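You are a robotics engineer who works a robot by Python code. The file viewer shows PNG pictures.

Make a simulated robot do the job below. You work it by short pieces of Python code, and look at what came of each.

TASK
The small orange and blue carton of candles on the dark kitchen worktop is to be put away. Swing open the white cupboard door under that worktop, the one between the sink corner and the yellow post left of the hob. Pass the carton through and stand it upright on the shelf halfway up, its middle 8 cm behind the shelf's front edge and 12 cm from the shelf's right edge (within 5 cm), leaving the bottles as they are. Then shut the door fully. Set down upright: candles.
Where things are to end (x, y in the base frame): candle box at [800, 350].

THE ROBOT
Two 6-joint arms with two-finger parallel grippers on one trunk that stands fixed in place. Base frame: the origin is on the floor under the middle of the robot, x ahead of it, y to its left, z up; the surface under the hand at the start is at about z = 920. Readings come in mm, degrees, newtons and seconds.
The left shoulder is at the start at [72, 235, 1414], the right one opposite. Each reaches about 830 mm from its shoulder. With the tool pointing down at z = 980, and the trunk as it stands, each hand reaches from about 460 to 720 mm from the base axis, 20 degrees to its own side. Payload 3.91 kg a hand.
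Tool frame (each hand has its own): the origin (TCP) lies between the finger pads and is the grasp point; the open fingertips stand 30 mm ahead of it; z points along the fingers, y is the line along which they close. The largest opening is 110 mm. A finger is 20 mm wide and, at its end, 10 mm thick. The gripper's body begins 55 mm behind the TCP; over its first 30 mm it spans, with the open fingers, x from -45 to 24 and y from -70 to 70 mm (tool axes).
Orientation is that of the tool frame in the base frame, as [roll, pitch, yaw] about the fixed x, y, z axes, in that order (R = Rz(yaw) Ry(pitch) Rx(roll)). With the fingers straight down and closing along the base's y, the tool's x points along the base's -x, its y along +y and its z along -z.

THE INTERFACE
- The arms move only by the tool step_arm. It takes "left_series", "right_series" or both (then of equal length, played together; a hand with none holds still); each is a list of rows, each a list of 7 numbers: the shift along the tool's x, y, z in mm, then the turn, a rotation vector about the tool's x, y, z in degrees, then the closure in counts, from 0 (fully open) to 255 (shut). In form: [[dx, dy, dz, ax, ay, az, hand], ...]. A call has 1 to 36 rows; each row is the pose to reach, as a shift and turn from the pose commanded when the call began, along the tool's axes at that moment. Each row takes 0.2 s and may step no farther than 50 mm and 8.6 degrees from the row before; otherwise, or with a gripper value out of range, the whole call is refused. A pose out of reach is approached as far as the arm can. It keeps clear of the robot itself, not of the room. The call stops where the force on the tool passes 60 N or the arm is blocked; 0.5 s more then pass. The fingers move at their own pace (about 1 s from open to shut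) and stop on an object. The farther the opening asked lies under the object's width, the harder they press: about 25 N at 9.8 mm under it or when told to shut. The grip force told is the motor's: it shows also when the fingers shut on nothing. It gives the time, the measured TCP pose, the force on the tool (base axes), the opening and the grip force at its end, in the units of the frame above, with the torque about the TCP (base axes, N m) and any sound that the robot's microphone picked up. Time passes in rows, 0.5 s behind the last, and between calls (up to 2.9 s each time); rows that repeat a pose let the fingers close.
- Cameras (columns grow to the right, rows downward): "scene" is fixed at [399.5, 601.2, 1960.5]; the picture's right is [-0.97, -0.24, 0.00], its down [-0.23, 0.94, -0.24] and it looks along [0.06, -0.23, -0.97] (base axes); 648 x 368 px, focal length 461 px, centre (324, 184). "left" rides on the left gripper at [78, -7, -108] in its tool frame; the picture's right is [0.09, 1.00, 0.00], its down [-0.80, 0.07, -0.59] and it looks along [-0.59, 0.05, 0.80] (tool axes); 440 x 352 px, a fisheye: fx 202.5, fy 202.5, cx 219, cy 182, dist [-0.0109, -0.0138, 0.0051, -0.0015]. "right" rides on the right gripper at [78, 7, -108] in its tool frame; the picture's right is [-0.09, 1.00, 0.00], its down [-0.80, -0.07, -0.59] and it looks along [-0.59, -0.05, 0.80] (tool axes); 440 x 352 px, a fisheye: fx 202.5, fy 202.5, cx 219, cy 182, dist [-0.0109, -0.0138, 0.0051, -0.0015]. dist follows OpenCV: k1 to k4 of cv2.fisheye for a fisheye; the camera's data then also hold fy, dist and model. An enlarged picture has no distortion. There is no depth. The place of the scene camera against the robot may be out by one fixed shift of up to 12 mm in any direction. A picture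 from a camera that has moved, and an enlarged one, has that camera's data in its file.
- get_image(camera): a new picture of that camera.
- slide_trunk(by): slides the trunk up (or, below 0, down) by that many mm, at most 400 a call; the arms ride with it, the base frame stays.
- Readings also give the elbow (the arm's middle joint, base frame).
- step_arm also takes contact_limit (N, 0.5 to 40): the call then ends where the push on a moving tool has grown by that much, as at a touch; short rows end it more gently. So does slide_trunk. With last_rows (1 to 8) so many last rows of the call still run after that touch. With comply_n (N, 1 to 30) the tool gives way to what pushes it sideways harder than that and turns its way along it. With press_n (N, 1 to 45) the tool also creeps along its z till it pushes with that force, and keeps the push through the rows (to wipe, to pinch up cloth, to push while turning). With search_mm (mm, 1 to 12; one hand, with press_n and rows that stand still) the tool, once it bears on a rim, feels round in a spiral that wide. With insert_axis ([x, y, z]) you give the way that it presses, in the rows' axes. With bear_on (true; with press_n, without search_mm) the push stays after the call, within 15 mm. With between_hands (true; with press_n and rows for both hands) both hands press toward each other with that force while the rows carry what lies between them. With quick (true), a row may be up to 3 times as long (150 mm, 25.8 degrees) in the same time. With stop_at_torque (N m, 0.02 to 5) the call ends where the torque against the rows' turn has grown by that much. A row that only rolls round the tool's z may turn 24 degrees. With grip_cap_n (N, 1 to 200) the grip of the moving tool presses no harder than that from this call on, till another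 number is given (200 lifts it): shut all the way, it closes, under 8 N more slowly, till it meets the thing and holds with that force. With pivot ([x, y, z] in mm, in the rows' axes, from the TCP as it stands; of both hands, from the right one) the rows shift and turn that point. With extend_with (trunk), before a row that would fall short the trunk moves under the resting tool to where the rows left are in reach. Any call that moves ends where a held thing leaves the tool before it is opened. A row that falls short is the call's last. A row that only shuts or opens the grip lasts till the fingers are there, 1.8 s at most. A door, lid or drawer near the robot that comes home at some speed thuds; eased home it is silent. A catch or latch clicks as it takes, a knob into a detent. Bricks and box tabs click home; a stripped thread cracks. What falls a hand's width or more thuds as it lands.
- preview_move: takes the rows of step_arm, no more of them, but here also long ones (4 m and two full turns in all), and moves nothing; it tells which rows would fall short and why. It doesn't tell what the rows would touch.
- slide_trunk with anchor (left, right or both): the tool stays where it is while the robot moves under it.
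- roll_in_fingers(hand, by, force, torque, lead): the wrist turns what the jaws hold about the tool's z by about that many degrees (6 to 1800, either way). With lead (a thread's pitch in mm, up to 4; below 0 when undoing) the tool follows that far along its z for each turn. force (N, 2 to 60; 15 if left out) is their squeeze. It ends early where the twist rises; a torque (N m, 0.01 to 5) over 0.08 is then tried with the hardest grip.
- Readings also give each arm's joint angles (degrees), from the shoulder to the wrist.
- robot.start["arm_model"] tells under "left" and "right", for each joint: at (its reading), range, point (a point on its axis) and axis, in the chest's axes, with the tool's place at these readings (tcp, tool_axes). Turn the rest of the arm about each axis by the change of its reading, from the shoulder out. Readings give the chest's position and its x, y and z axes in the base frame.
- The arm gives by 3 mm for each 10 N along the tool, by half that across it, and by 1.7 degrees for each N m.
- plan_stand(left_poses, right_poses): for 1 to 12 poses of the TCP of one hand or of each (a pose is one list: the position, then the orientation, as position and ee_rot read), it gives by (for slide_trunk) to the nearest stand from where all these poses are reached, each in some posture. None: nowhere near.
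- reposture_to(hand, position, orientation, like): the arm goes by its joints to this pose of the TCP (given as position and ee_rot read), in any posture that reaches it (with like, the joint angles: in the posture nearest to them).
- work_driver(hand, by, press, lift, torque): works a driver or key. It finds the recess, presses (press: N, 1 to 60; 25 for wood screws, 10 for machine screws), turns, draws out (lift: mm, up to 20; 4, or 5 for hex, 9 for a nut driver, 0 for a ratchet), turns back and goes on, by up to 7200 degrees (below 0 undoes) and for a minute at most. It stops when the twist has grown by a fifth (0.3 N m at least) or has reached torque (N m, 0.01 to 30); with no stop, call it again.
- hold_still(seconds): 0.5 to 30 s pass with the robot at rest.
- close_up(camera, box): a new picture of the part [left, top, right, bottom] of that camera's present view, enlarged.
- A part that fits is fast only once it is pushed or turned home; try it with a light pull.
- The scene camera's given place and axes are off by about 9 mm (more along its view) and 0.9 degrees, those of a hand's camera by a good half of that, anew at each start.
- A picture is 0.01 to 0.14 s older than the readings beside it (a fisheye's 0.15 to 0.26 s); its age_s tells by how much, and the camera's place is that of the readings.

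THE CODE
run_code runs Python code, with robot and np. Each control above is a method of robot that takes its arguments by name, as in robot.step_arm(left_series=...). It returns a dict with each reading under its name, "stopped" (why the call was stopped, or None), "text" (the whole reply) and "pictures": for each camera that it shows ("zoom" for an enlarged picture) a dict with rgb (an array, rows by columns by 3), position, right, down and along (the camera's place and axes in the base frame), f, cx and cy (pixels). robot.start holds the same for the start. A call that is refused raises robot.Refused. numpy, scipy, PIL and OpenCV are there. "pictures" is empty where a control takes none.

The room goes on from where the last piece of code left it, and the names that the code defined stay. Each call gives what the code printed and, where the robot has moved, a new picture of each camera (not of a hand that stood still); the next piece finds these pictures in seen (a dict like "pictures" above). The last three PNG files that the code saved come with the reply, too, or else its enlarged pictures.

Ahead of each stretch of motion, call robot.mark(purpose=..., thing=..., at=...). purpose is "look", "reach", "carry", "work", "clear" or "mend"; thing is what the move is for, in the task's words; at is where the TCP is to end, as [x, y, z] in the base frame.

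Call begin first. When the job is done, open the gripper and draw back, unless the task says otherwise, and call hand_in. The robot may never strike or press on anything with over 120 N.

Request:
begin()

```text
The code runs in /workdir/runs/start0.
clock: 0.0
left_position: [337.8, 497.4, 1161.3]
left_ee_rot: [180.0, -0.1, 180.0]
left_contact_force: [0.2, -0.5, 0.4]
left_torque: [-0.05, -0.01, 0.0]
left_width: 110.0
left_gripper_force: 0.0
left_joint angles: [-25.9, 105.5, 0.0, 117.1, 92.7, -60.1, 23.4]
left_elbow: [95.2, 572.8, 1497.1]
right_position: [593.2, 91.0, 1171.1]
right_ee_rot: [-179.9, -0.1, -180.0]
right_contact_force: [0.5, -0.2, -1.1]
right_torque: [-0.01, -0.01, -0.01]
right_width: 109.9
right_gripper_force: 0.0
right_joint angles: [63.5, -22.6, 0.0, 53.4, -3.9, -113.5, 31.1]
right_elbow: [356.5, -55.4, 1265.0]
trunk travel left (down, up): [-907.0, 33.0]
chest position: [5.8, 4.6, 1411.7]
chest axes: [[1.0, 0.0, -0.0036], [0.0, 1.0, -0.003], [0.0036, 0.003, 1.0]]
at 0 s; pictures: scene, right, left
```

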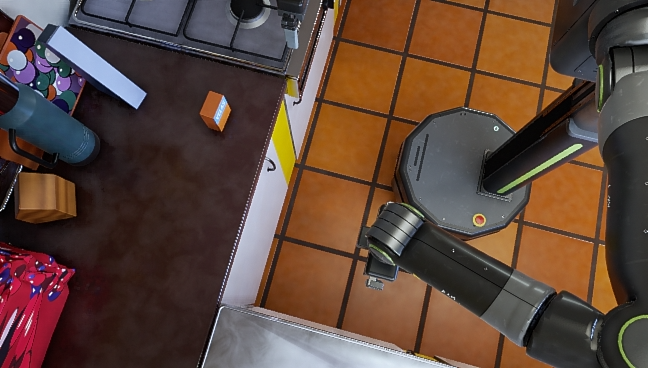

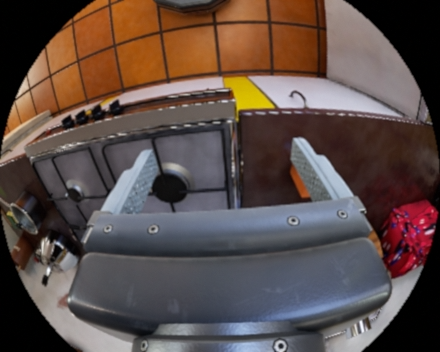

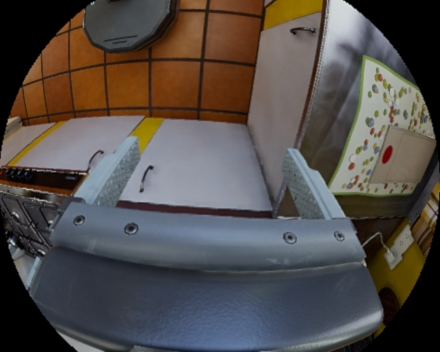

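```python
import json
from PIL import Image
S=robot.start
print(S.keys())
for k,p in S['pictures'].items():
    print(k,{a:(b if a!='rgb' else b.shape) for a,b in p.items()})
print(json.dumps(S['arm_model'],default=str))
for k,p in S['pictures'].items():
    im=Image.fromarray(p['rgb']); im.resize((im.width*3,im.height*3),Image.LANCZOS).save(f'{k}0.png')
```

```text
dict_keys(['stopped', 'text', 'clock', 'left_position', 'left_ee_rot', 'left_contact_force', 'left_torque', 'left_width', 'left_gripper_force', 'left_joint angles', 'left_elbow', 'right_position', 'right_ee_rot', 'right_contact_force', 'right_torque', 'right_width', 'right_gripper_force', 'right_joint angles', 'right_elbow', 'trunk travel left (down, up)', 'chest position', 'chest axes', 'pictures', 'arm_model'])
scene {'position': array([ 399.5,  601.2, 1960.5]), 'right': array([-0.9703, -0.2417,  0.    ]), 'down': array([-0.2347,  0.9419, -0.2403]), 'along': array([ 0.0581, -0.2332, -0.9707]), 'f': 461.1, 'cx': 324.0, 'cy': 184.0, 'age_s': 0.089, 'rgb': (368, 648, 3)}
right {'position': array([ 517.2,   98.4, 1280. ]), 'right': array([ 0.0881,  0.9961, -0.0023]), 'down': array([ 0.8012, -0.0695,  0.5944]), 'along': array([ 0.5919, -0.0542, -0.8042]), 'f': 202.5, 'cx': 219.0, 'cy': 182.0, 'fy': 202.5, 'dist': array([-0.0109, -0.0138,  0.0051, -0.0015]), 'model': 'fisheye', 'age_s': 0.152, 'rgb': (352, 440, 3)}
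left {'position': array([ 259.6,  490. , 1269.1]), 'right': array([-0.0886,  0.9961, -0.001 ]), 'down': array([0.8017, 0.0719, 0.5934]), 'along': array([ 0.5912,  0.0518, -0.805 ]), 'f': 202.5, 'cx': 219.0, 'cy': 182.0, 'fy': 202.5, 'dist': array([-0.0109, -0.0138,  0.0051, -0.0015]), 'model': 'fisheye', 'age_s': 0.194, 'rgb': (352, 440, 3)}
{"left": {"at": [-25.86, 105.49, 0.0, 117.06, 92.69, -60.11, 23.39], "range": [[-66.0, 170.0], [-23.0, 147.0], [0.0, 0.0], [2.0, 144.0], [-164.0, 164.0], [-115.0, 115.0], [-172.0, 172.0]], "point": [[74.9, 160.7, 1.0], [67.3, 230.3, 2.8], [68.1, 331.4, 31.0], [88.1, 569.7, 88.2], [170.6, 556.2, 43.3], [328.2, 488.9, -54.3], [328.5, 489.2, -109.3]], "axis": [[0.0009, -0.9682, -0.2503], [0.9014, 0.1092, -0.4189], [0.0, 0.0, 0.0], [-0.4329, 0.2449, -0.8676], [-0.7992, 0.341, 0.495], [-0.3963, -0.9181, -0.0073], [-0.0064, -0.0052, 1.0]], "slides": [false, false, false, false, false, false, false], "tcp": [329.4, 489.9, -244.3], "tool_axes": [[-1.0, -0.0007, -0.0064], [-0.0007, 1.0, 0.0052], [0.0064, 0.0052, -1.0]]}, "right": {"at": [63.47, -22.62, 0.0, 53.43, -3.89, -113.5, 31.05], "range": [[-66.0, 170.0], [-23.0, 147.0], [0.0, 0.0], [2.0, 144.0], [-164.0, 164.0], [-115.0, 115.0], [-172.0, 172.0]], "point": [[74.9, -169.3, 0.0], [90.3, -236.9, 9.1], [165.6, -184.9, -42.4], [350.1, -59.1, -145.2], [429.0, -10.1, -125.8], [583.5, 82.8, -45.8], [583.8, 83.0, -100.8]], "axis": [[-0.0009, -0.9697, 0.2445], [-0.4436, -0.2187, -0.8691], [0.0, 0.0, 0.0], [0.538, -0.8406, -0.063], [0.7833, 0.4709, 0.4058], [0.5156, -0.8568, -0.0011], [0.0061, 0.0049, -1.0]], "slides": [false, false, false, false, false, false, false], "tcp": [584.6, 83.7, -235.8], "tool_axes": [[-1.0, 0.0003, -0.0061], [0.0003, 1.0, 0.0049], [0.0061, 0.0049, -1.0]]}}
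at 0 s; pictures: scene0.png, right0.png, left0.png
```

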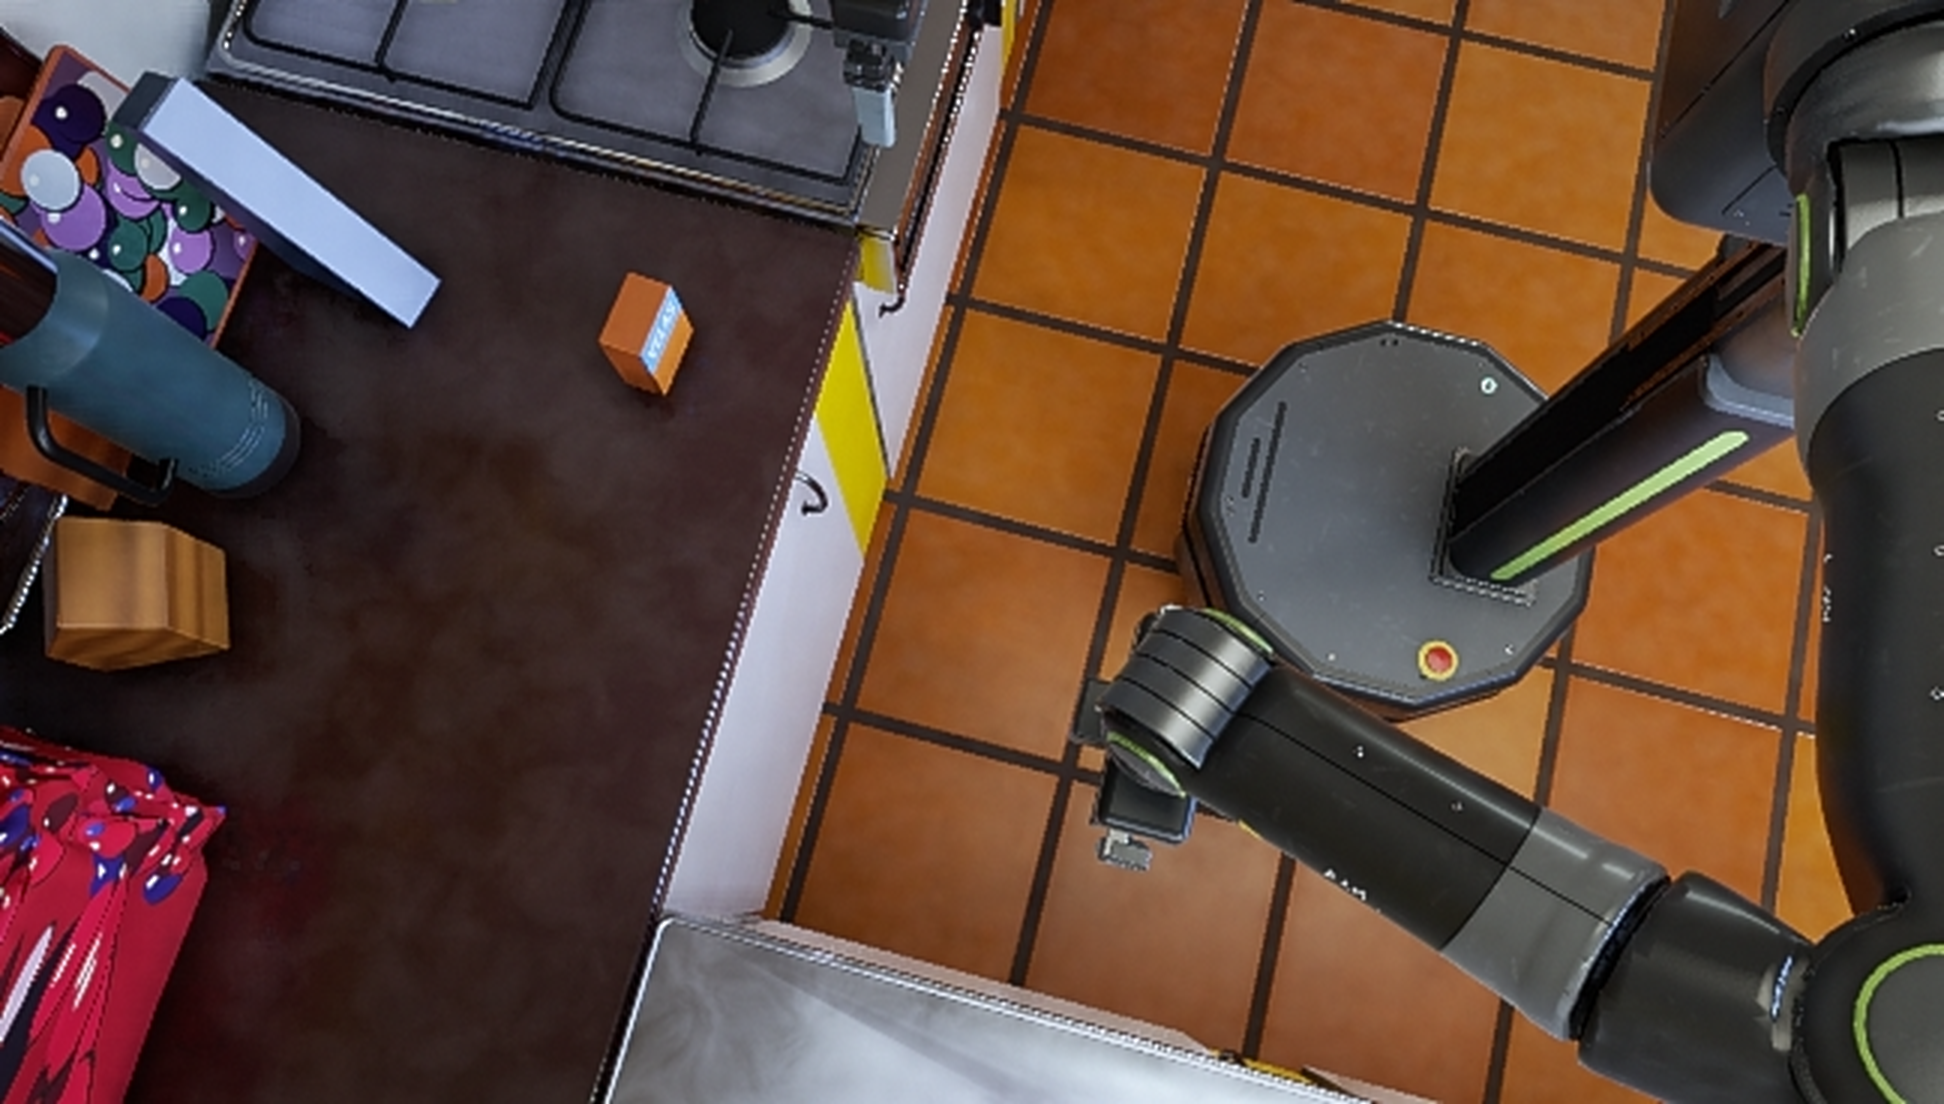

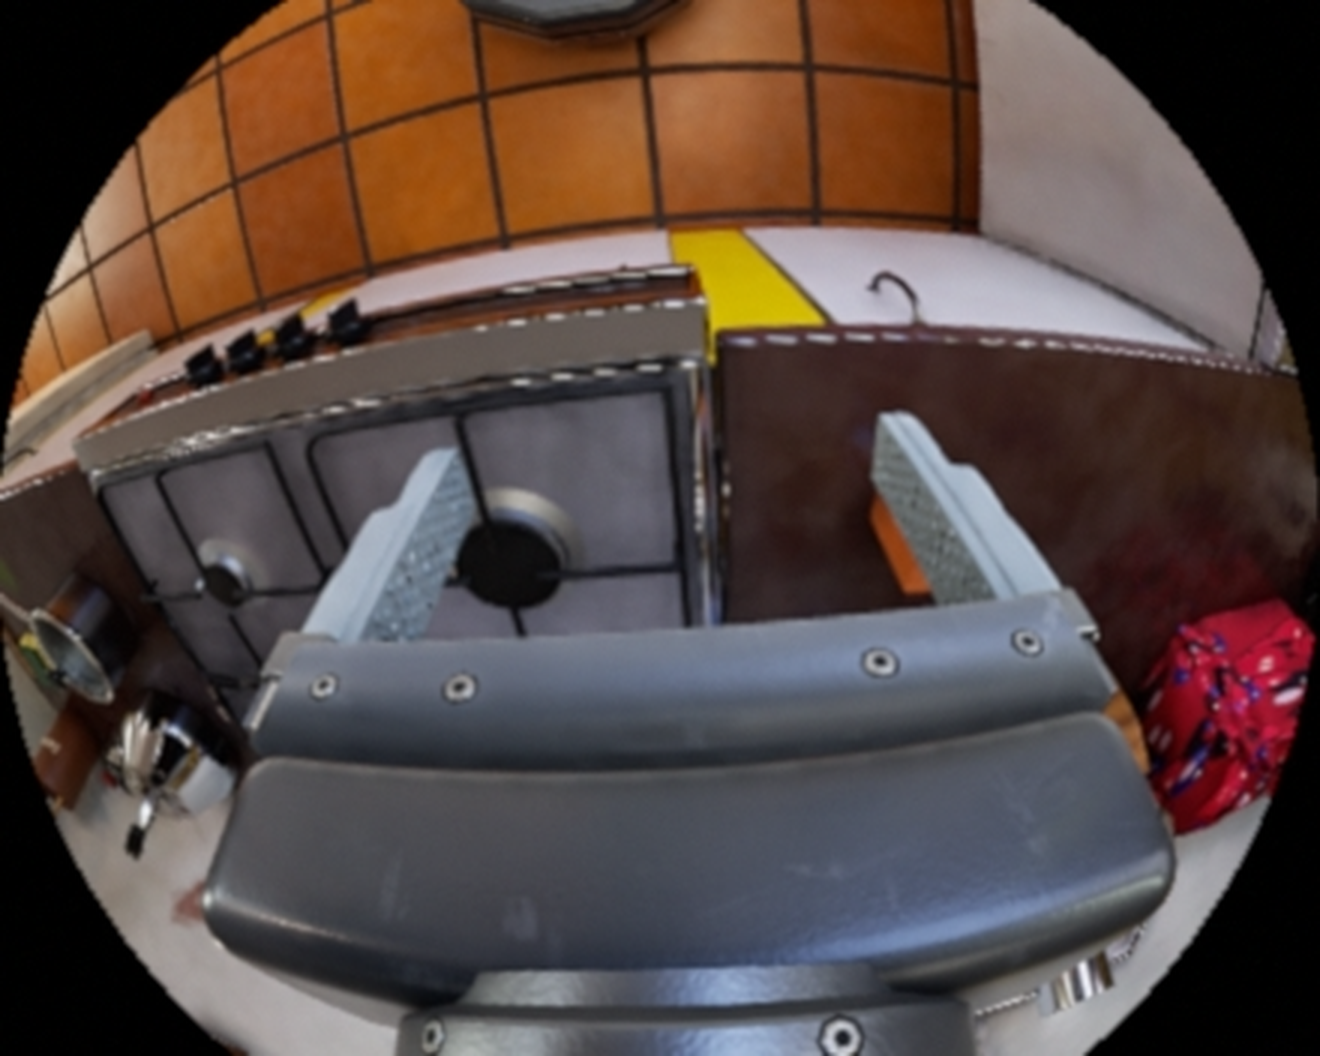

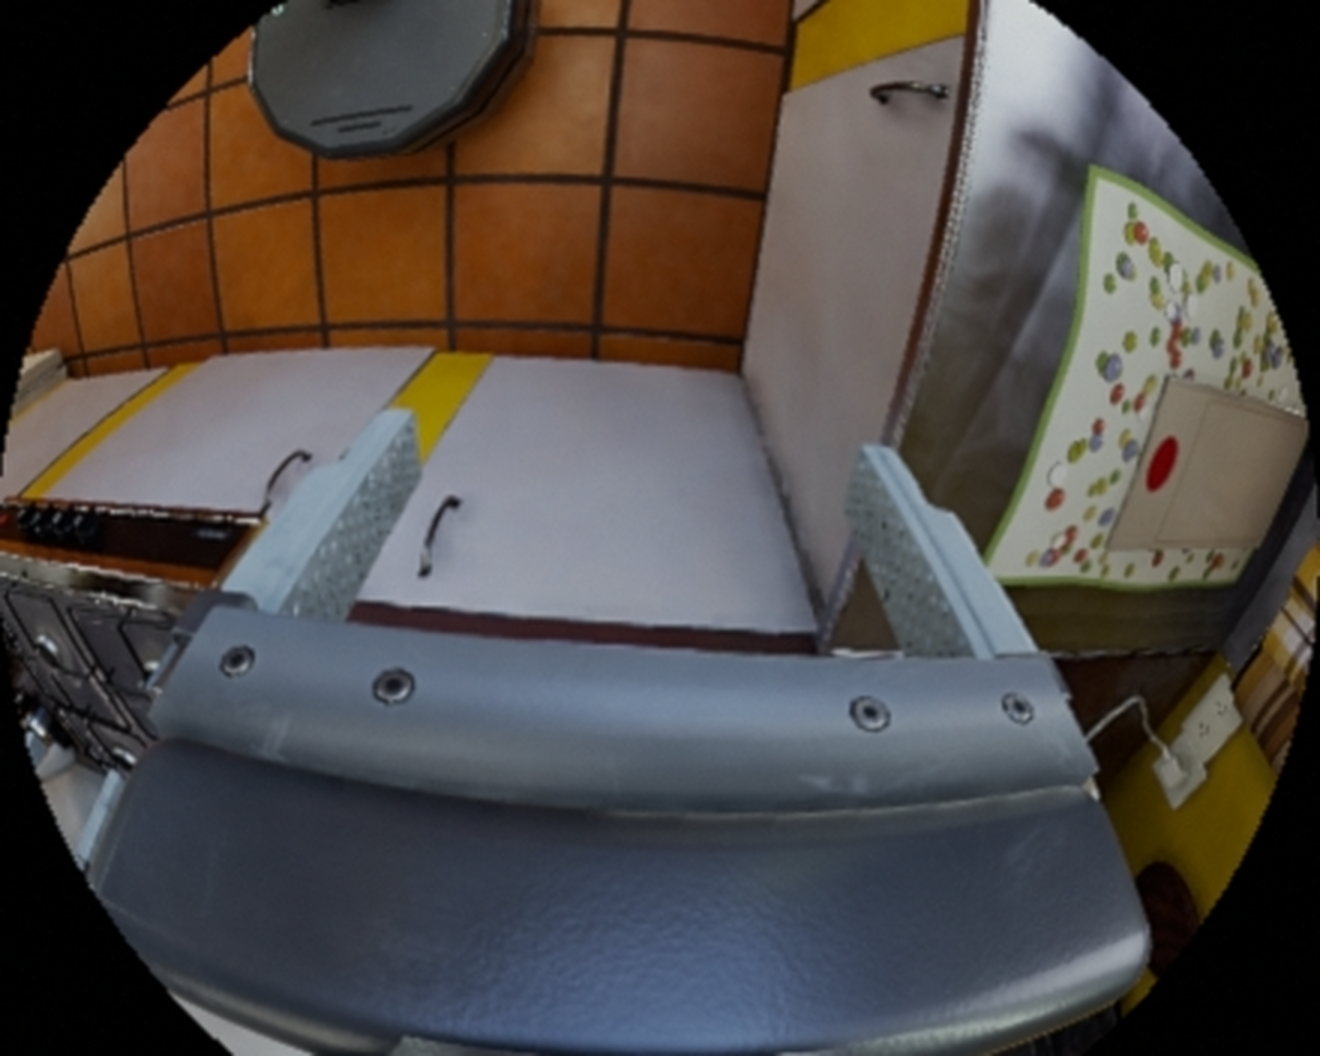

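```python
import cv2
from scipy.spatial.transform import Rotation as Rot
def ray(p,u,v):
    if p.get('model')=='fisheye':
        K=np.array([[p['f'],0,p['cx']],[0,p['fy'],p['cy']],[0,0,1.]])
        x=(u-p['cx'])/p['f']; y=(v-p['cy'])/p['fy']
        td=np.hypot(x,y); t=td; k=p['dist']
        for _ in range(30):
            t=td/(1+k[0]*t**2+k[1]*t**4+k[2]*t**6+k[3]*t**8)
        s=np.sin(t)/max(td,1e-9)
        d=x*s*np.array(p['right'])+y*s*np.array(p['down'])+np.cos(t)*np.array(p['along'])
    else:
        d=(u-p['cx'])/p['f']*np.array(p['right'])+(v-p['cy'])/p.get('fy',p['f'])*np.array(p['down'])+np.array(p['along'])
    return np.array(p['position'],float), d/np.linalg.norm(d)
def proj(p,X):
    d=np.array(X,float)-np.array(p['position'])
    x,y,z=d@np.array(p['right']),d@np.array(p['down']),d@np.array(p['along'])
    if p.get('model')=='fisheye':
        r=np.hypot(x,y); t=np.arctan2(r,z); k=p['dist']
        td=t*(1+k[0]*t**2+k[1]*t**4+k[2]*t**6+k[3]*t**8)
        return np.array([p['cx']+p['f']*td*x/r,p['cy']+p['fy']*td*y/r])
    return np.array([p['cx']+p['f']*x/z,p['cy']+p.get('fy',p['f'])*y/z])
def hit(p,u,v,ax,val):
    o,d=ray(p,u,v); return o+d*(val-o[ax])/d[ax]
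def tri(rs):
    A=np.zeros((3,3));b=np.zeros(3)
    for o,d in rs:
        M=np.eye(3)-np.outer(d,d);A+=M;b+=M@o
    X=np.linalg.solve(A,b)
    return X,[round(float(np.linalg.norm(np.cross(X-o,d))),1) for o,d in rs]
Z={}
def cu(name,cam,box):
    r=robot.close_up(camera=cam,box=box)
    p=r['pictures']['zoom']; Z[name]=p
    Image.fromarray(p['rgb']).save(name+'.png')
    print(name,{a:(b if a!='rgb' else b.shape) for a,b in p.items()})
    return p
np.set_printoptions(precision=1,suppress=True)
cu('hs','scene',[240,130,320,190]);cu('hl','left',[115,150,175,210]);cu('hr','right',[270,70,330,120]);
```

```text
hs {'position': array([ 399.5,  601.2, 1960.5]), 'right': array([-1. , -0.2,  0. ]), 'down': array([-0.2,  0.9, -0.2]), 'along': array([ 0.1, -0.2, -1. ]), 'f': 2827.8, 'cx': 593.9, 'cy': 331.2, 'age_s': 0.089, 'rgb': (368, 648, 3)}
hl {'position': array([ 259.6,  490. , 1269.1]), 'right': array([-0.1,  1. , -0. ]), 'down': array([0.8, 0.1, 0.6]), 'along': array([ 0.6,  0.1, -0.8]), 'f': 1251.9, 'cx': 716.6, 'cy': 233.9, 'age_s': 0.194, 'rgb': (440, 440, 3)}
hr {'position': array([ 517.2,   98.4, 1280. ]), 'right': array([ 0.1,  1. , -0. ]), 'down': array([ 0.8, -0.1,  0.6]), 'along': array([ 0.6, -0.1, -0.8]), 'f': 999.6, 'cx': -266.8, 'cy': 738.6, 'age_s': 0.152, 'rgb': (440, 440, 3)}
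at 0 s; pictures: hs.png, hl.png, hr.png
```

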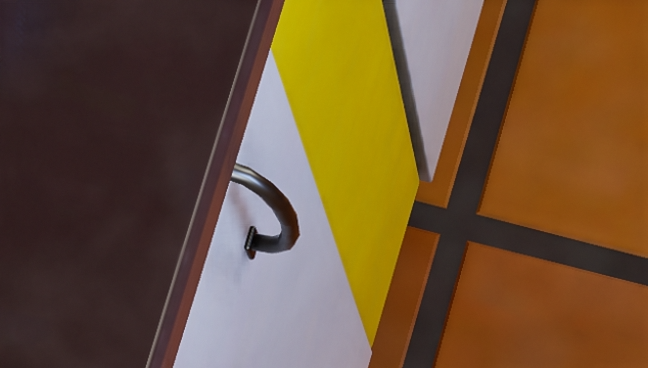

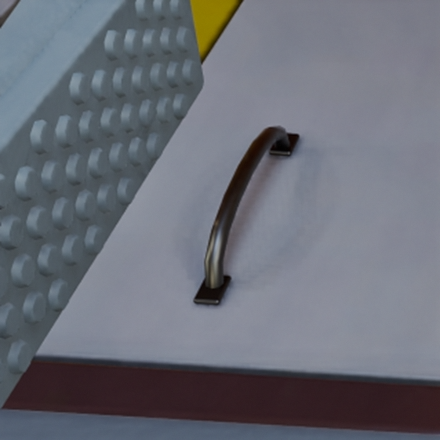

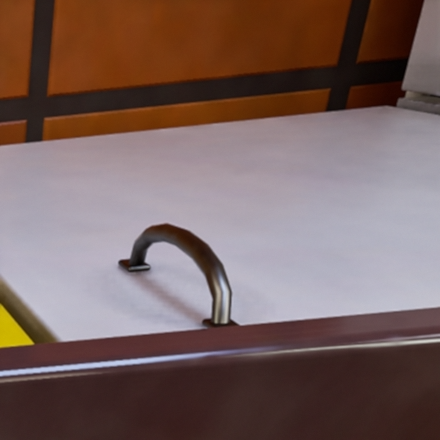

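```python
lo=tri([ray(Z['hs'],251,242),ray(Z['hl'],284,144),ray(Z['hr'],134,265)]);print('low foot',lo)
print(tri([ray(Z['hl'],284,144),ray(Z['hr'],134,265)]))
print('up foot',tri([ray(Z['hl'],212,290),ray(Z['hr'],221,324)]))
cu('cs','scene',[180,80,250,140]);cu('dl','left',[220,100,320,230]);cu('ds','scene',[190,260,310,340]);
```

```text
low foot (array([640.8, 295.1, 705.1]), [2.9, 6.1, 7.7])
(array([642.4, 294.3, 704.8]), [6.8, 6.8])
up foot (array([643.4, 294. , 825.5]), [5.2, 5.2])
cs {'position': array([ 399.5,  601.2, 1960.5]), 'right': array([-1. , -0.2,  0. ]), 'down': array([-0.2,  0.9, -0.2]), 'along': array([ 0.1, -0.2, -1. ]), 'f': 2827.8, 'cx': 992.5, 'cy': 637.9, 'age_s': 0.089, 'rgb': (368, 648, 3)}
dl {'position': array([ 259.6,  490. , 1269.1]), 'right': array([-0.1,  1. , -0. ]), 'down': array([0.8, 0.1, 0.6]), 'along': array([ 0.6,  0.1, -0.8]), 'f': 593.0, 'cx': 44.6, 'cy': 282.0, 'age_s': 0.194, 'rgb': (440, 440, 3)}
ds {'position': array([ 399.5,  601.2, 1960.5]), 'right': array([-1. , -0.2,  0. ]), 'down': array([-0.2,  0.9, -0.2]), 'along': array([ 0.1, -0.2, -1. ]), 'f': 2120.8, 'cx': 664.4, 'cy': -349.6, 'age_s': 0.089, 'rgb': (368, 648, 3)}
at 0 s; pictures: cs.png, dl.png, ds.png
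```

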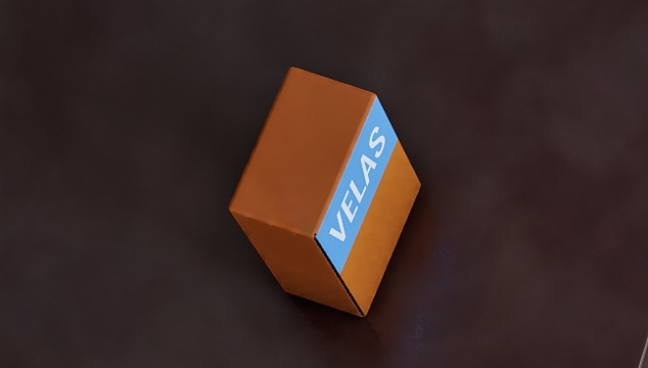

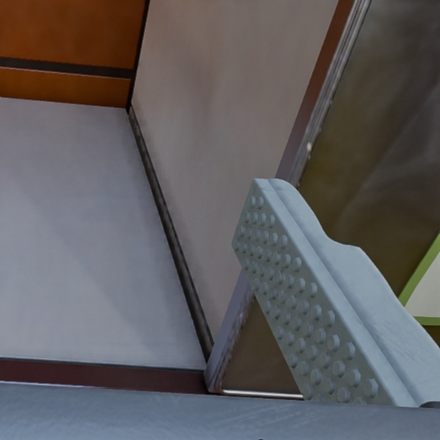

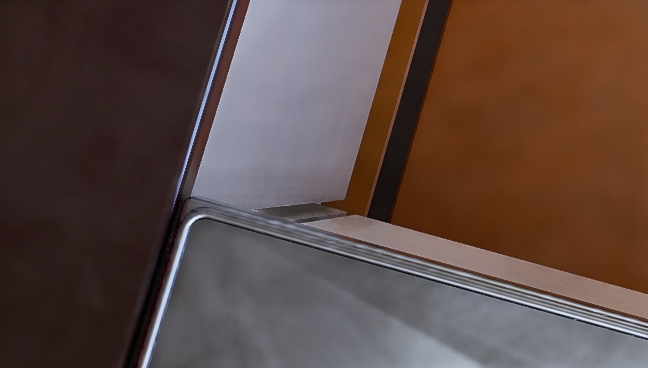

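```python
p=Z['cs']
for zt in (900,910,920):
    b=[hit(p,*uv,2,zt) for uv in [(285,291),(364,317),(421,184)]]
    print(zt,b)
    for h in (80,90,100,110,120):
        print('  ',h,[hit(p,*uv,2,zt+h) for uv in [(229,209),(315,236),(376,94),(292,67)]])
P=S['pictures']
print('worktop edge',[hit(P['scene'],u/3,v/3,2,910) for u,v in [(853,240),(660,900),(760,570)]])
print('sink edge',[hit(P['scene'],u/3,v/3,2,910) for u,v in [(665,918),(1300,1085)]])
print('door bottom hinge', hit(Z['ds'],345,198,0,641),hit(Z['dl'],127,107,0,641),hit(Z['hr'],395,106,0,641), tri([ray(Z['ds'],345,198),ray(Z['dl'],127,107),ray(Z['hr'],395,106)]))
print('door top hinge',hit(Z['dl'],205,368,0,641))
print('door free edge',hit(Z['hs'],272,50,0,641),hit(Z['hs'],371,348,0,641),hit(Z['hl'],200,62,0,641),hit(Z['hr'],55,340,0,641))
print('door top',hit(Z['hl'],220,367,0,641))
print('base',[hit(P['scene'],u/3,v/3,2,z) for u,v in [(1187,520),(1400,705)] for z in (200,300)])
```

```text
900 [array([770.9, 276.4, 900. ]), array([737.2, 279.3, 900. ]), array([731.6, 219.4, 900. ])]
   80 [array([772.8, 275. , 980. ]), array([738.6, 277.5, 980. ]), array([733.4, 217.6, 980. ]), array([767.2, 214.7, 980. ])]
   90 [array([769. , 278.3, 990. ]), array([735.2, 280.8, 990. ]), array([730. , 221.5, 990. ]), array([763.5, 218.7, 990. ])]
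   100 [array([ 765.2,  281.7, 1000. ]), array([ 731.7,  284.1, 1000. ]), array([ 726.5,  225.4, 1000. ]), array([ 759.7,  222.6, 1000. ])]
   110 [array([ 761.4,  285. , 1010. ]), array([ 728.3,  287.4, 1010. ]), array([ 723.1,  229.3, 1010. ]), array([ 756. ,  226.6, 1010. ])]
   120 [array([ 757.6,  288.3, 1020. ]), array([ 724.8,  290.7, 1020. ]), array([ 719.7,  233.3, 1020. ]), array([ 752.2,  230.5, 1020. ])]
910 [array([767.4, 279.5, 910. ]), array([734. , 282.3, 910. ]), array([728.4, 223. , 910. ])]
   80 [array([769. , 278.3, 990. ]), array([735.2, 280.8, 990. ]), array([730. , 221.5, 990. ]), array([763.5, 218.7, 990. ])]
   90 [array([ 765.2,  281.7, 1000. ]), array([ 731.7,  284.1, 1000. ]), array([ 726.5,  225.4, 1000. ]), array([ 759.7,  222.6, 1000. ])]
   100 [array([ 761.4,  285. , 1010. ]), array([ 728.3,  287.4, 1010. ]), array([ 723.1,  229.3, 1010. ]), array([ 756. ,  226.6, 1010. ])]
   110 [array([ 757.6,  288.3, 1020. ]), array([ 724.8,  290.7, 1020. ]), array([ 719.7,  233.3, 1020. ]), array([ 752.2,  230.5, 1020. ])]
   120 [array([ 753.7,  291.6, 1030. ]), array([ 721.3,  294. , 1030. ]), array([ 716.3,  237.2, 1030. ]), array([ 748.5,  234.4, 1030. ])]
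920 [array([763.9, 282.5, 920. ]), array([730.8, 285.4, 920. ]), array([725.3, 226.6, 920. ])]
   80 [array([ 765.2,  281.7, 1000. ]), array([ 731.7,  284.1, 1000. ]), array([ 726.5,  225.4, 1000. ]), array([ 759.7,  222.6, 1000. ])]
   90 [array([ 761.4,  285. , 1010. ]), array([ 728.3,  287.4, 1010. ]), array([ 723.1,  229.3, 1010. ]), array([ 756. ,  226.6, 1010. ])]
   100 [array([ 757.6,  288.3, 1020. ]), array([ 724.8,  290.7, 1020. ]), array([ 719.7,  233.3, 1020. ]), array([ 752.2,  230.5, 1020. ])]
   110 [array([ 753.7,  291.6, 1030. ]), array([ 721.3,  294. , 1030. ]), array([ 716.3,  237.2, 1030. ]), array([ 748.5,  234.4, 1030. ])]
   120 [array([ 749.9,  295. , 1040. ]), array([ 717.9,  297.3, 1040. ]), array([ 712.9,  241.1, 1040. ]), array([ 744.7,  238.4, 1040. ])]
worktop edge [array([622.4, 114.2, 910. ]), array([621.5, 660.6, 910. ]), array([619.3, 402.8, 910. ])]
sink edge [array([614.2, 671.9, 910. ]), array([140.3, 672.7, 910. ])]
door bottom hinge [641.  679.2 224. ] [641.  678.3 176.9] [641.  659.8 258.1] (array([640.3, 679.4, 208.6]), [2.8, 11.5, 9.1])
door top hinge [641.  675.1 867.8]
door free edge [641.  224.5 768.9] [641.  223.1 197.8] [641.  218.1 616.3] [641.  219.5 851.1]
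door top [641.  310.1 871.7]
base [array([240.3,  67.6, 200. ]), array([249.3,  97.9, 300. ]), array([-73.7, 241.4, 200. ]), array([-46.9, 261.9, 300. ])]
at 0 s; pictures: none, as the robot has not moved
```

```python
print('bow right cam',[hit(Z['hr'],u,v,1,296) for u,v in [(134,265),(140,243),(160,232),(185,238),(208,262),(221,292),(221,322)]])
print('bow scene',[hit(Z['hs'],u,v,1,296) for u,v in [(251,242),(280,244),(291,232),(283,208),(262,184),(238,173)]])
print('bow left',[hit(Z['hl'],u,v,1,290) for u,v in [(284,144),(272,135),(250,160),(230,200),(216,250),(212,290)]])
from scipy.optimize import least_squares
AM=S['arm_model']
CA=np.array(S['chest axes']).T; CP0=np.array(S['chest position'])
def fk(side,q,cp=None):
    m=AM[side]; cp=CP0 if cp is None else cp
    R=np.eye(3);t=np.zeros(3);pts=[]
    for i in range(7):
        p=np.array(m['point'][i]);a=np.array(m['axis'][i])
        pts.append(R@p+t)
        if np.linalg.norm(a)>0:
            Ri=Rot.from_rotvec(a/np.linalg.norm(a)*np.radians(q[i]-m['at'][i])).as_matrix()
            t=R@(p-Ri@p)+t; R=R@Ri
    T=R@np.array(m['tcp'])+t; RT=R@np.array(m['tool_axes']).T
    return CA@T+cp, CA@RT, np.array([CA@p+cp for p in pts])
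IDX=[0,1,3,4,5,6]
def ik(side,pos,R,q0,cp=None):
    rg=np.array(AM[side]['range'])[IDX]
    def full(x):
        q=np.zeros(7);q[IDX]=x;return q
    def f(x):
        T,RT,_=fk(side,full(x),cp)
        return np.r_[T-pos,300*Rot.from_matrix(RT@R.T).as_rotvec()]
    x0=np.clip(np.array(q0,float)[IDX],rg[:,0]+.01,rg[:,1]-.01)
    s=least_squares(f,x0,bounds=(rg[:,0],rg[:,1]),max_nfev=60)
    return full(s.x),np.linalg.norm(s.fun)
def ori(yaw,pitch,roll=0):
    # tool z has heading yaw, dips by pitch; roll 0: camera under the hand
    y,p=np.radians([yaw,pitch])
    z=np.array([np.cos(y)*np.cos(p),np.sin(y)*np.cos(p),-np.sin(p)]);yy=np.array([-np.sin(y),np.cos(y),0])
    return np.c_[np.cross(yy,z),yy,z]@Rot.from_euler('z',roll,degrees=True).as_matrix()
print(fk('left',S['left_joint angles']));print(fk('right',S['right_joint angles'])[0])
cu('cr','right',[270,140,340,210]);cu('sl','left',[240,0,350,80]);cu('wr','right',[205,70,285,140]);
```

```text
bow right cam [array([646.6, 296. , 712.1]), array([635.3, 296. , 716.4]), array([625.9, 296. , 741.9]), array([622.9, 296. , 774.1]), array([627.2, 296. , 804.1]), array([635.4, 296. , 822.9]), array([646.2, 296. , 828.5])]
bow scene [array([638.8, 296. , 702.2]), array([623.8, 296. , 711.7]), array([615.7, 296. , 738.6]), array([615.2, 296. , 777.2]), array([621. , 296. , 808.5]), array([630.5, 296. , 816.9])]
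bow left [array([638.8, 290. , 699.6]), array([623.2, 290. , 715.5]), array([616. , 290. , 750.3]), array([617.7, 290. , 782.5]), array([628.2, 290. , 807.9]), array([642.2, 290. , 820. ])]
(array([ 334. ,  493.5, 1164.6]), array([[-1., -0.,  0.],
       [-0.,  1.,  0.],
       [-0.,  0., -1.]]), array([[  80.7,  165.3, 1411.9],
       [  73.1,  234.9, 1413.6],
       [  74. ,  336.1, 1441.5],
       [  94.2,  574.6, 1497.9],
       [ 176.5,  560.9, 1452.7],
       [ 333.7,  493.2, 1354.6],
       [ 333.7,  493.3, 1299.6]]))
[ 589.7   87.4 1173.6]
cr {'position': array([ 517.2,   98.4, 1280. ]), 'right': array([ 0.1,  1. , -0. ]), 'down': array([ 0.8, -0.1,  0.6]), 'along': array([ 0.6, -0.1, -0.8]), 'f': 998.1, 'cx': -257.2, 'cy': 260.8, 'age_s': 0.152, 'rgb': (440, 440, 3)}
sl {'position': array([ 259.6,  490. , 1269.1]), 'right': array([-0.1,  1. , -0. ]), 'down': array([0.8, 0.1, 0.6]), 'along': array([ 0.6,  0.1, -0.8]), 'f': 216.7, 'cx': -25.0, 'cy': 464.7, 'age_s': 0.194, 'rgb': (440, 440, 3)}
wr {'position': array([ 517.2,   98.4, 1280. ]), 'right': array([ 0.1,  1. , -0. ]), 'down': array([ 0.8, -0.1,  0.6]), 'along': array([ 0.6, -0.1, -0.8]), 'f': 955.1, 'cx': 73.8, 'cy': 631.0, 'age_s': 0.152, 'rgb': (440, 440, 3)}
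at 0 s; pictures: cr.png, sl.png, wr.png
```

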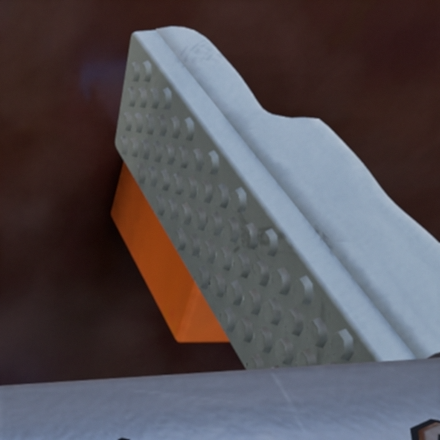

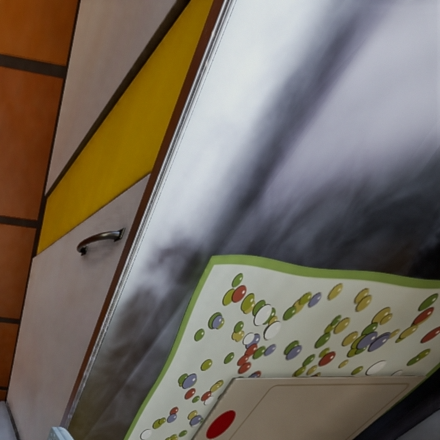

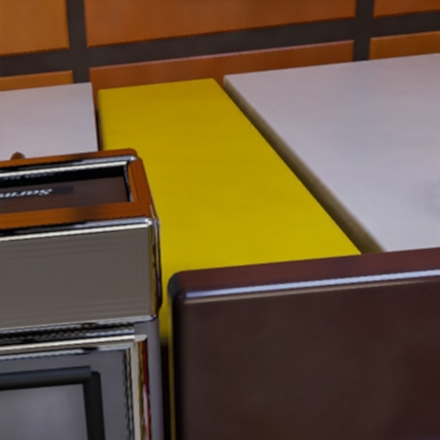

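```python
print('carton corners',tri([ray(Z['cs'],421,184),ray(Z['cr'],111,213)]))
print('back bottom corner right cam',hit(Z['cr'],178,342,2,900))
print('worktop corner',tri([ray(Z['wr'],172,296),ray(P['scene'],857/3,232/3)]))
print('door bottom free corner',tri([ray(Z['wr'],229,76),ray(Z['hs'],371,348),ray(P['left'],494/3,355/3)]))
print('sink handle',hit(Z['sl'],82,250,1,692),hit(Z['sl'],122,234,1,692))
cu('gl','scene',[340,190,450,300]);cu('gr','scene',[255,0,335,60]);cu('gr2','left',[0,200,80,310]);
```

```text
carton corners (array([731.2, 228.1, 950.2]), [16.4, 16.4])
back bottom corner right cam [866.4 286.4 900. ]
worktop corner (array([617.5, 122.9, 947.9]), [4.4, 4.4])
door bottom free corner (array([636.4, 227.8, 219.9]), [12.4, 1.5, 13.7])
sink handle [154.  692.  673.3] [159.6 692.  823.1]
gl {'position': array([ 399.5,  601.2, 1960.5]), 'right': array([-1. , -0.2,  0. ]), 'down': array([-0.2,  0.9, -0.2]), 'along': array([ 0.1, -0.2, -1. ]), 'f': 1542.4, 'cx': 86.5, 'cy': -20.1, 'age_s': 0.089, 'rgb': (368, 648, 3)}
gr {'position': array([ 399.5,  601.2, 1960.5]), 'right': array([-1. , -0.2,  0. ]), 'down': array([-0.2,  0.9, -0.2]), 'along': array([ 0.1, -0.2, -1. ]), 'f': 2827.8, 'cx': 501.9, 'cy': 1128.5, 'age_s': 0.089, 'rgb': (368, 648, 3)}
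gr2 {'position': array([ 259.6,  490. , 1269.1]), 'right': array([-0.1,  1. , -0. ]), 'down': array([0.8, 0.1, 0.6]), 'along': array([ 0.6,  0.1, -0.8]), 'f': 216.1, 'cx': 463.1, 'cy': -23.5, 'age_s': 0.194, 'rgb': (440, 440, 3)}
at 0 s; pictures: gl.png, gr.png, gr2.png
```

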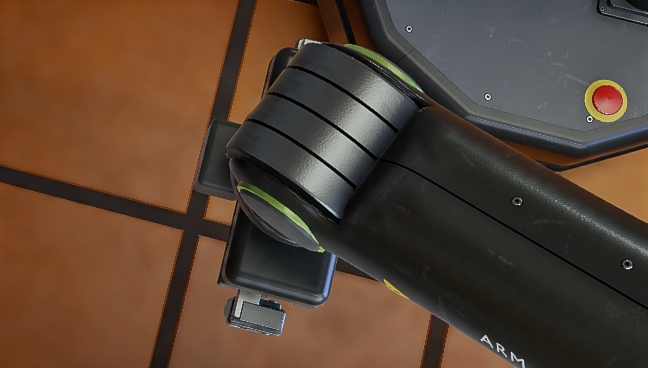

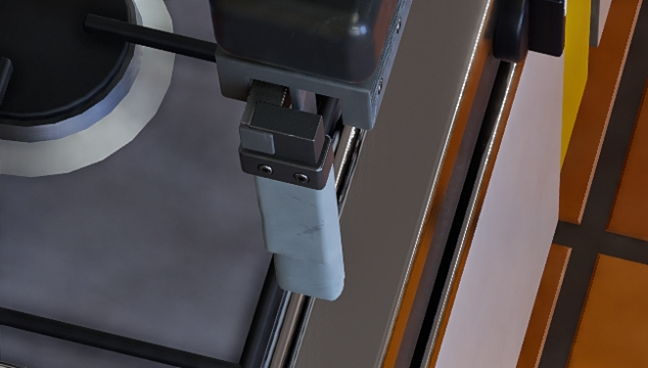

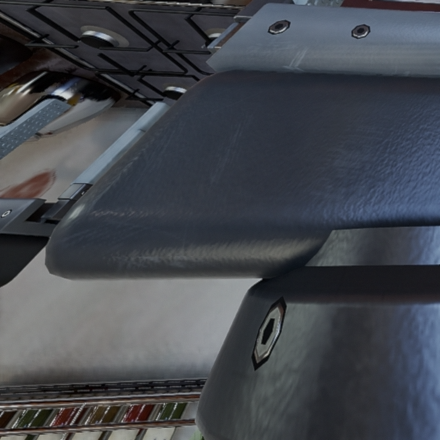

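```python
print('top back right',tri([ray(Z['cs'],292,67),ray(Z['cr'],178,342)]))
X=tri([ray(Z['cs'],292,67),ray(Z['cr'],178,342)])[0]
print('bottom back right',hit(Z['cr'],111,213,0,X[0]))
def boxpts(lo,hi,n=(3,5,3)):
    g=np.meshgrid(*[np.linspace(lo[i],hi[i],n[i]) for i in range(3)]);return np.stack([a.ravel() for a in g],1)
def handpts(w):
    h=w/2
    return {'fing':np.r_[boxpts([-10,h,-5],[10,h+10,30],(2,2,3)),boxpts([-10,-h-10,-5],[10,-h,30],(2,2,3)),boxpts([-12,h,-55],[12,h+15,-5],(2,2,4)),boxpts([-12,-h-15,-55],[12,-h,-5],(2,2,4))],
      'body':np.r_[boxpts([-24,-max(62,h+15),-115],[24,max(62,h+15),-55],(3,13,4)),boxpts([-45,-20,-115],[-24,20,-60])],
      'cam':boxpts([40,-30,-140],[100,25,-95])}
HINGE=np.array([645.,676.,0]); H0=np.array([617.,295.,765.])
def Rz(a): return Rot.from_euler('z',a,degrees=True).as_matrix()
def ondoor(X,th,hg=None):
    hg=HINGE if hg is None else hg
    return hg+Rz(-th)@(np.array(X,float)-hg)
def sdbox(Pt,lo,hi):
    c=(np.array(lo)+hi)/2;h=(np.array(hi)-lo)/2;d=np.abs(Pt-c)-h
    return np.linalg.norm(np.maximum(d,0),axis=1)+np.minimum(d.max(1),0)
OBS={'top':([618,110,865],[1300,1300,912]),'sink':([-900,670,865],[640,1300,915]),'sinkcab':([-900,688,0],[640,1300,870]),'sinkh':([145,660,670],[170,690,835]),'hob':([570,-500,700],[1200,112,935]),'post':([641,-900,0],[1300,224,870])}
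def clear(side,q,cp,w,th,obs=None):
    T,R,J=fk(side,q,cp); parts={k:(v@R.T+T,0) for k,v in handpts(w).items()}
    parts['wrist']=(np.linspace(J[5],J[6],3),45);parts['fore']=(np.linspace(J[3],J[5],10),45);parts['upper']=(np.linspace(J[1],J[3],10),62)
    out=[]
    for k,(Pt,r) in parts.items():
        for o,(lo,hi) in (obs or OBS).items(): out.append((round(float(sdbox(Pt,lo,hi).min()-r)),k,o))
        Pd=(Pt-HINGE)@Rz(th).T+HINGE
        out.append((round(float(sdbox(Pd,[641,222,195],[660,678,870]).min()-r)),k,'door'))
    return sorted(out)
q0=np.array(S['left_joint angles'])
for dz,pitch,y0,y1,thE in [(-150,30,25,-20,68),(-150,40,20,-25,68),(-250,25,30,-15,68),(-150,50,10,-30,68)]:
    print('==',dz,pitch,y0,y1)
    cp=CP0+[0,0,dz]; q=np.array([30,10,0,60,0,0,0.])
    for th in np.linspace(0,thE,6):
        R=ori(y0+(y1-y0)*th/thE,pitch); T=ondoor(H0,th)-18*R[:,2]
        q,e=ik('left',T,R,q,cp)
        print(round(th),T,q,round(e,1),clear('left',q,cp,10,th)[:3])
```

```text
top back right (array([ 754.9,  228.4, 1018.4]), [2.3, 2.3])
bottom back right [754.9 226.8 941.9]
== -150 30 25 -20
0 [602.9 288.4 774. ] [ 11.   -0.1   0.   72.8 -44.3 -35.   53.5] 0.0 [(4, 'fing', 'door'), (40, 'body', 'top'), (44, 'body', 'door')]
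14 [513.2 308.  774. ] [ -5.2   3.2   0.   90.5 -23.8 -29.   31.5] 0.0 [(3, 'fing', 'door'), (38, 'body', 'door'), (94, 'wrist', 'door')]
27 [430.5 348.  774. ] [-18.4  13.    0.   99.2   2.6 -21.6  12.2] 0.0 [(3, 'fing', 'door'), (32, 'body', 'door'), (89, 'wrist', 'door')]
41 [359.3 406.4 774. ] [-28.3  27.5   0.   98.6  50.7 -11.3 -25.4] 0.0 [(3, 'fing', 'door'), (26, 'body', 'door'), (83, 'wrist', 'door')]
54 [303.6 480.  774. ] [ -33.6   41.1    0.    88.5  139.5  -18.7 -106.5] 0.0 [(3, 'fing', 'door'), (20, 'body', 'door'), (77, 'wrist', 'door')]
68 [266.6 564.6 774. ] [ -31.1   49.7    0.    68.   154.2  -42.9 -120.3] 0.0 [(3, 'fing', 'door'), (4, 'fore', 'sink'), (4, 'wrist', 'sink')]
== -150 40 20 -25
0 [604.  290.3 776.6] [ 12.4   3.1   0.   76.7 -21.5 -43.8  33.3] 0.0 [(4, 'fing', 'door'), (28, 'body', 'top'), (41, 'body', 'door')]
14 [514.7 309.6 776.6] [ -3.    7.    0.   93.9  -5.3 -42.1  16.1] 0.0 [(4, 'fing', 'door'), (35, 'body', 'door'), (86, 'wrist', 'door')]
27 [432.2 349.4 776.6] [-16.   17.3   0.  102.5  15.  -36.4   2.9] 0.0 [(3, 'fing', 'door'), (29, 'body', 'door'), (81, 'wrist', 'door')]
41 [361.2 407.6 776.6] [-26.6  32.1   0.  102.1  44.1 -25.3 -16.3] 0.0 [(3, 'fing', 'door'), (23, 'body', 'door'), (76, 'wrist', 'door')]
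54 [305.7 480.8 776.6] [-32.9  45.8   0.   92.3 103.6 -21.2 -69.7] 0.0 [(2, 'fing', 'door'), (17, 'body', 'door'), (71, 'wrist', 'door')]
68 [268.8 565.1 776.6] [ -31.5   53.8    0.    72.8  137.7  -39.6 -105.4] 0.0 [(-2, 'fore', 'sink'), (-2, 'wrist', 'sink'), (2, 'fing', 'door')]
== -250 25 30 -15
0 [602.9 286.8 772.6] [ 10.6  -2.9   0.   89.8 -44.3 -47.4  46.2] 0.0 [(3, 'fing', 'door'), (42, 'body', 'door'), (42, 'body', 'post')]
14 [513.  306.4 772.6] [ -5.8   0.4   0.  107.7 -26.8 -41.8  29.7] 0.0 [(3, 'fing', 'door'), (36, 'body', 'door'), (93, 'wrist', 'door')]
27 [430.  346.5 772.6] [-20.4  13.5   0.  117.5  -8.1 -34.5  23.9] 0.0 [(3, 'fing', 'door'), (30, 'body', 'door'), (87, 'wrist', 'door')]
41 [358.6 405.  772.6] [-33.8  34.1   0.  117.5   0.6 -18.1  33.3] 0.0 [(3, 'fing', 'door'), (24, 'body', 'door'), (81, 'wrist', 'door')]
54 [302.7 478.7 772.6] [-44.3  53.1   0.  107.4  32.6   7.3  14.1] 0.0 [(3, 'fing', 'door'), (18, 'body', 'door'), (75, 'wrist', 'door')]
68 [265.5 563.5 772.6] [-46.5  62.9   0.   88.1   8.   32.8  43.6] 0.0 [(3, 'fing', 'door'), (7, 'body', 'sinkh'), (12, 'body', 'door')]
== -150 50 10 -30
0 [605.6 293.  778.8] [ 15.    7.9   0.   77.6  -1.5 -53.3  15. ] 0.0 [(6, 'fing', 'door'), (17, 'body', 'top'), (36, 'body', 'door')]
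14 [516.6 311.9 778.8] [  0.5  12.1   0.   94.4   9.8 -54.8   3.7] 0.0 [(5, 'fing', 'door'), (34, 'body', 'door'), (74, 'wrist', 'door')]
27 [434.4 351.1 778.8] [-12.3  22.1   0.  103.1  25.3 -50.4  -5.3] 0.0 [(4, 'fing', 'door'), (28, 'body', 'door'), (71, 'wrist', 'door')]
41 [363.6 408.7 778.8] [-23.2  36.3   0.  103.4  47.  -39.6 -18.3] 0.0 [(4, 'fing', 'door'), (22, 'body', 'door'), (67, 'wrist', 'door')]
54 [308.2 481.3 778.8] [-30.7  49.5   0.   94.7  83.3 -30.8 -50.3] 0.0 [(3, 'fing', 'door'), (15, 'body', 'door'), (63, 'wrist', 'door')]
68 [271.2 565.  778.8] [-30.7  57.1   0.   77.1 118.9 -39.9 -89.1] 0.0 [(-3, 'cam', 'sinkh'), (0, 'fore', 'sink'), (0, 'wrist', 'sink')]
at 0 s; pictures: none, as the robot has not moved
```

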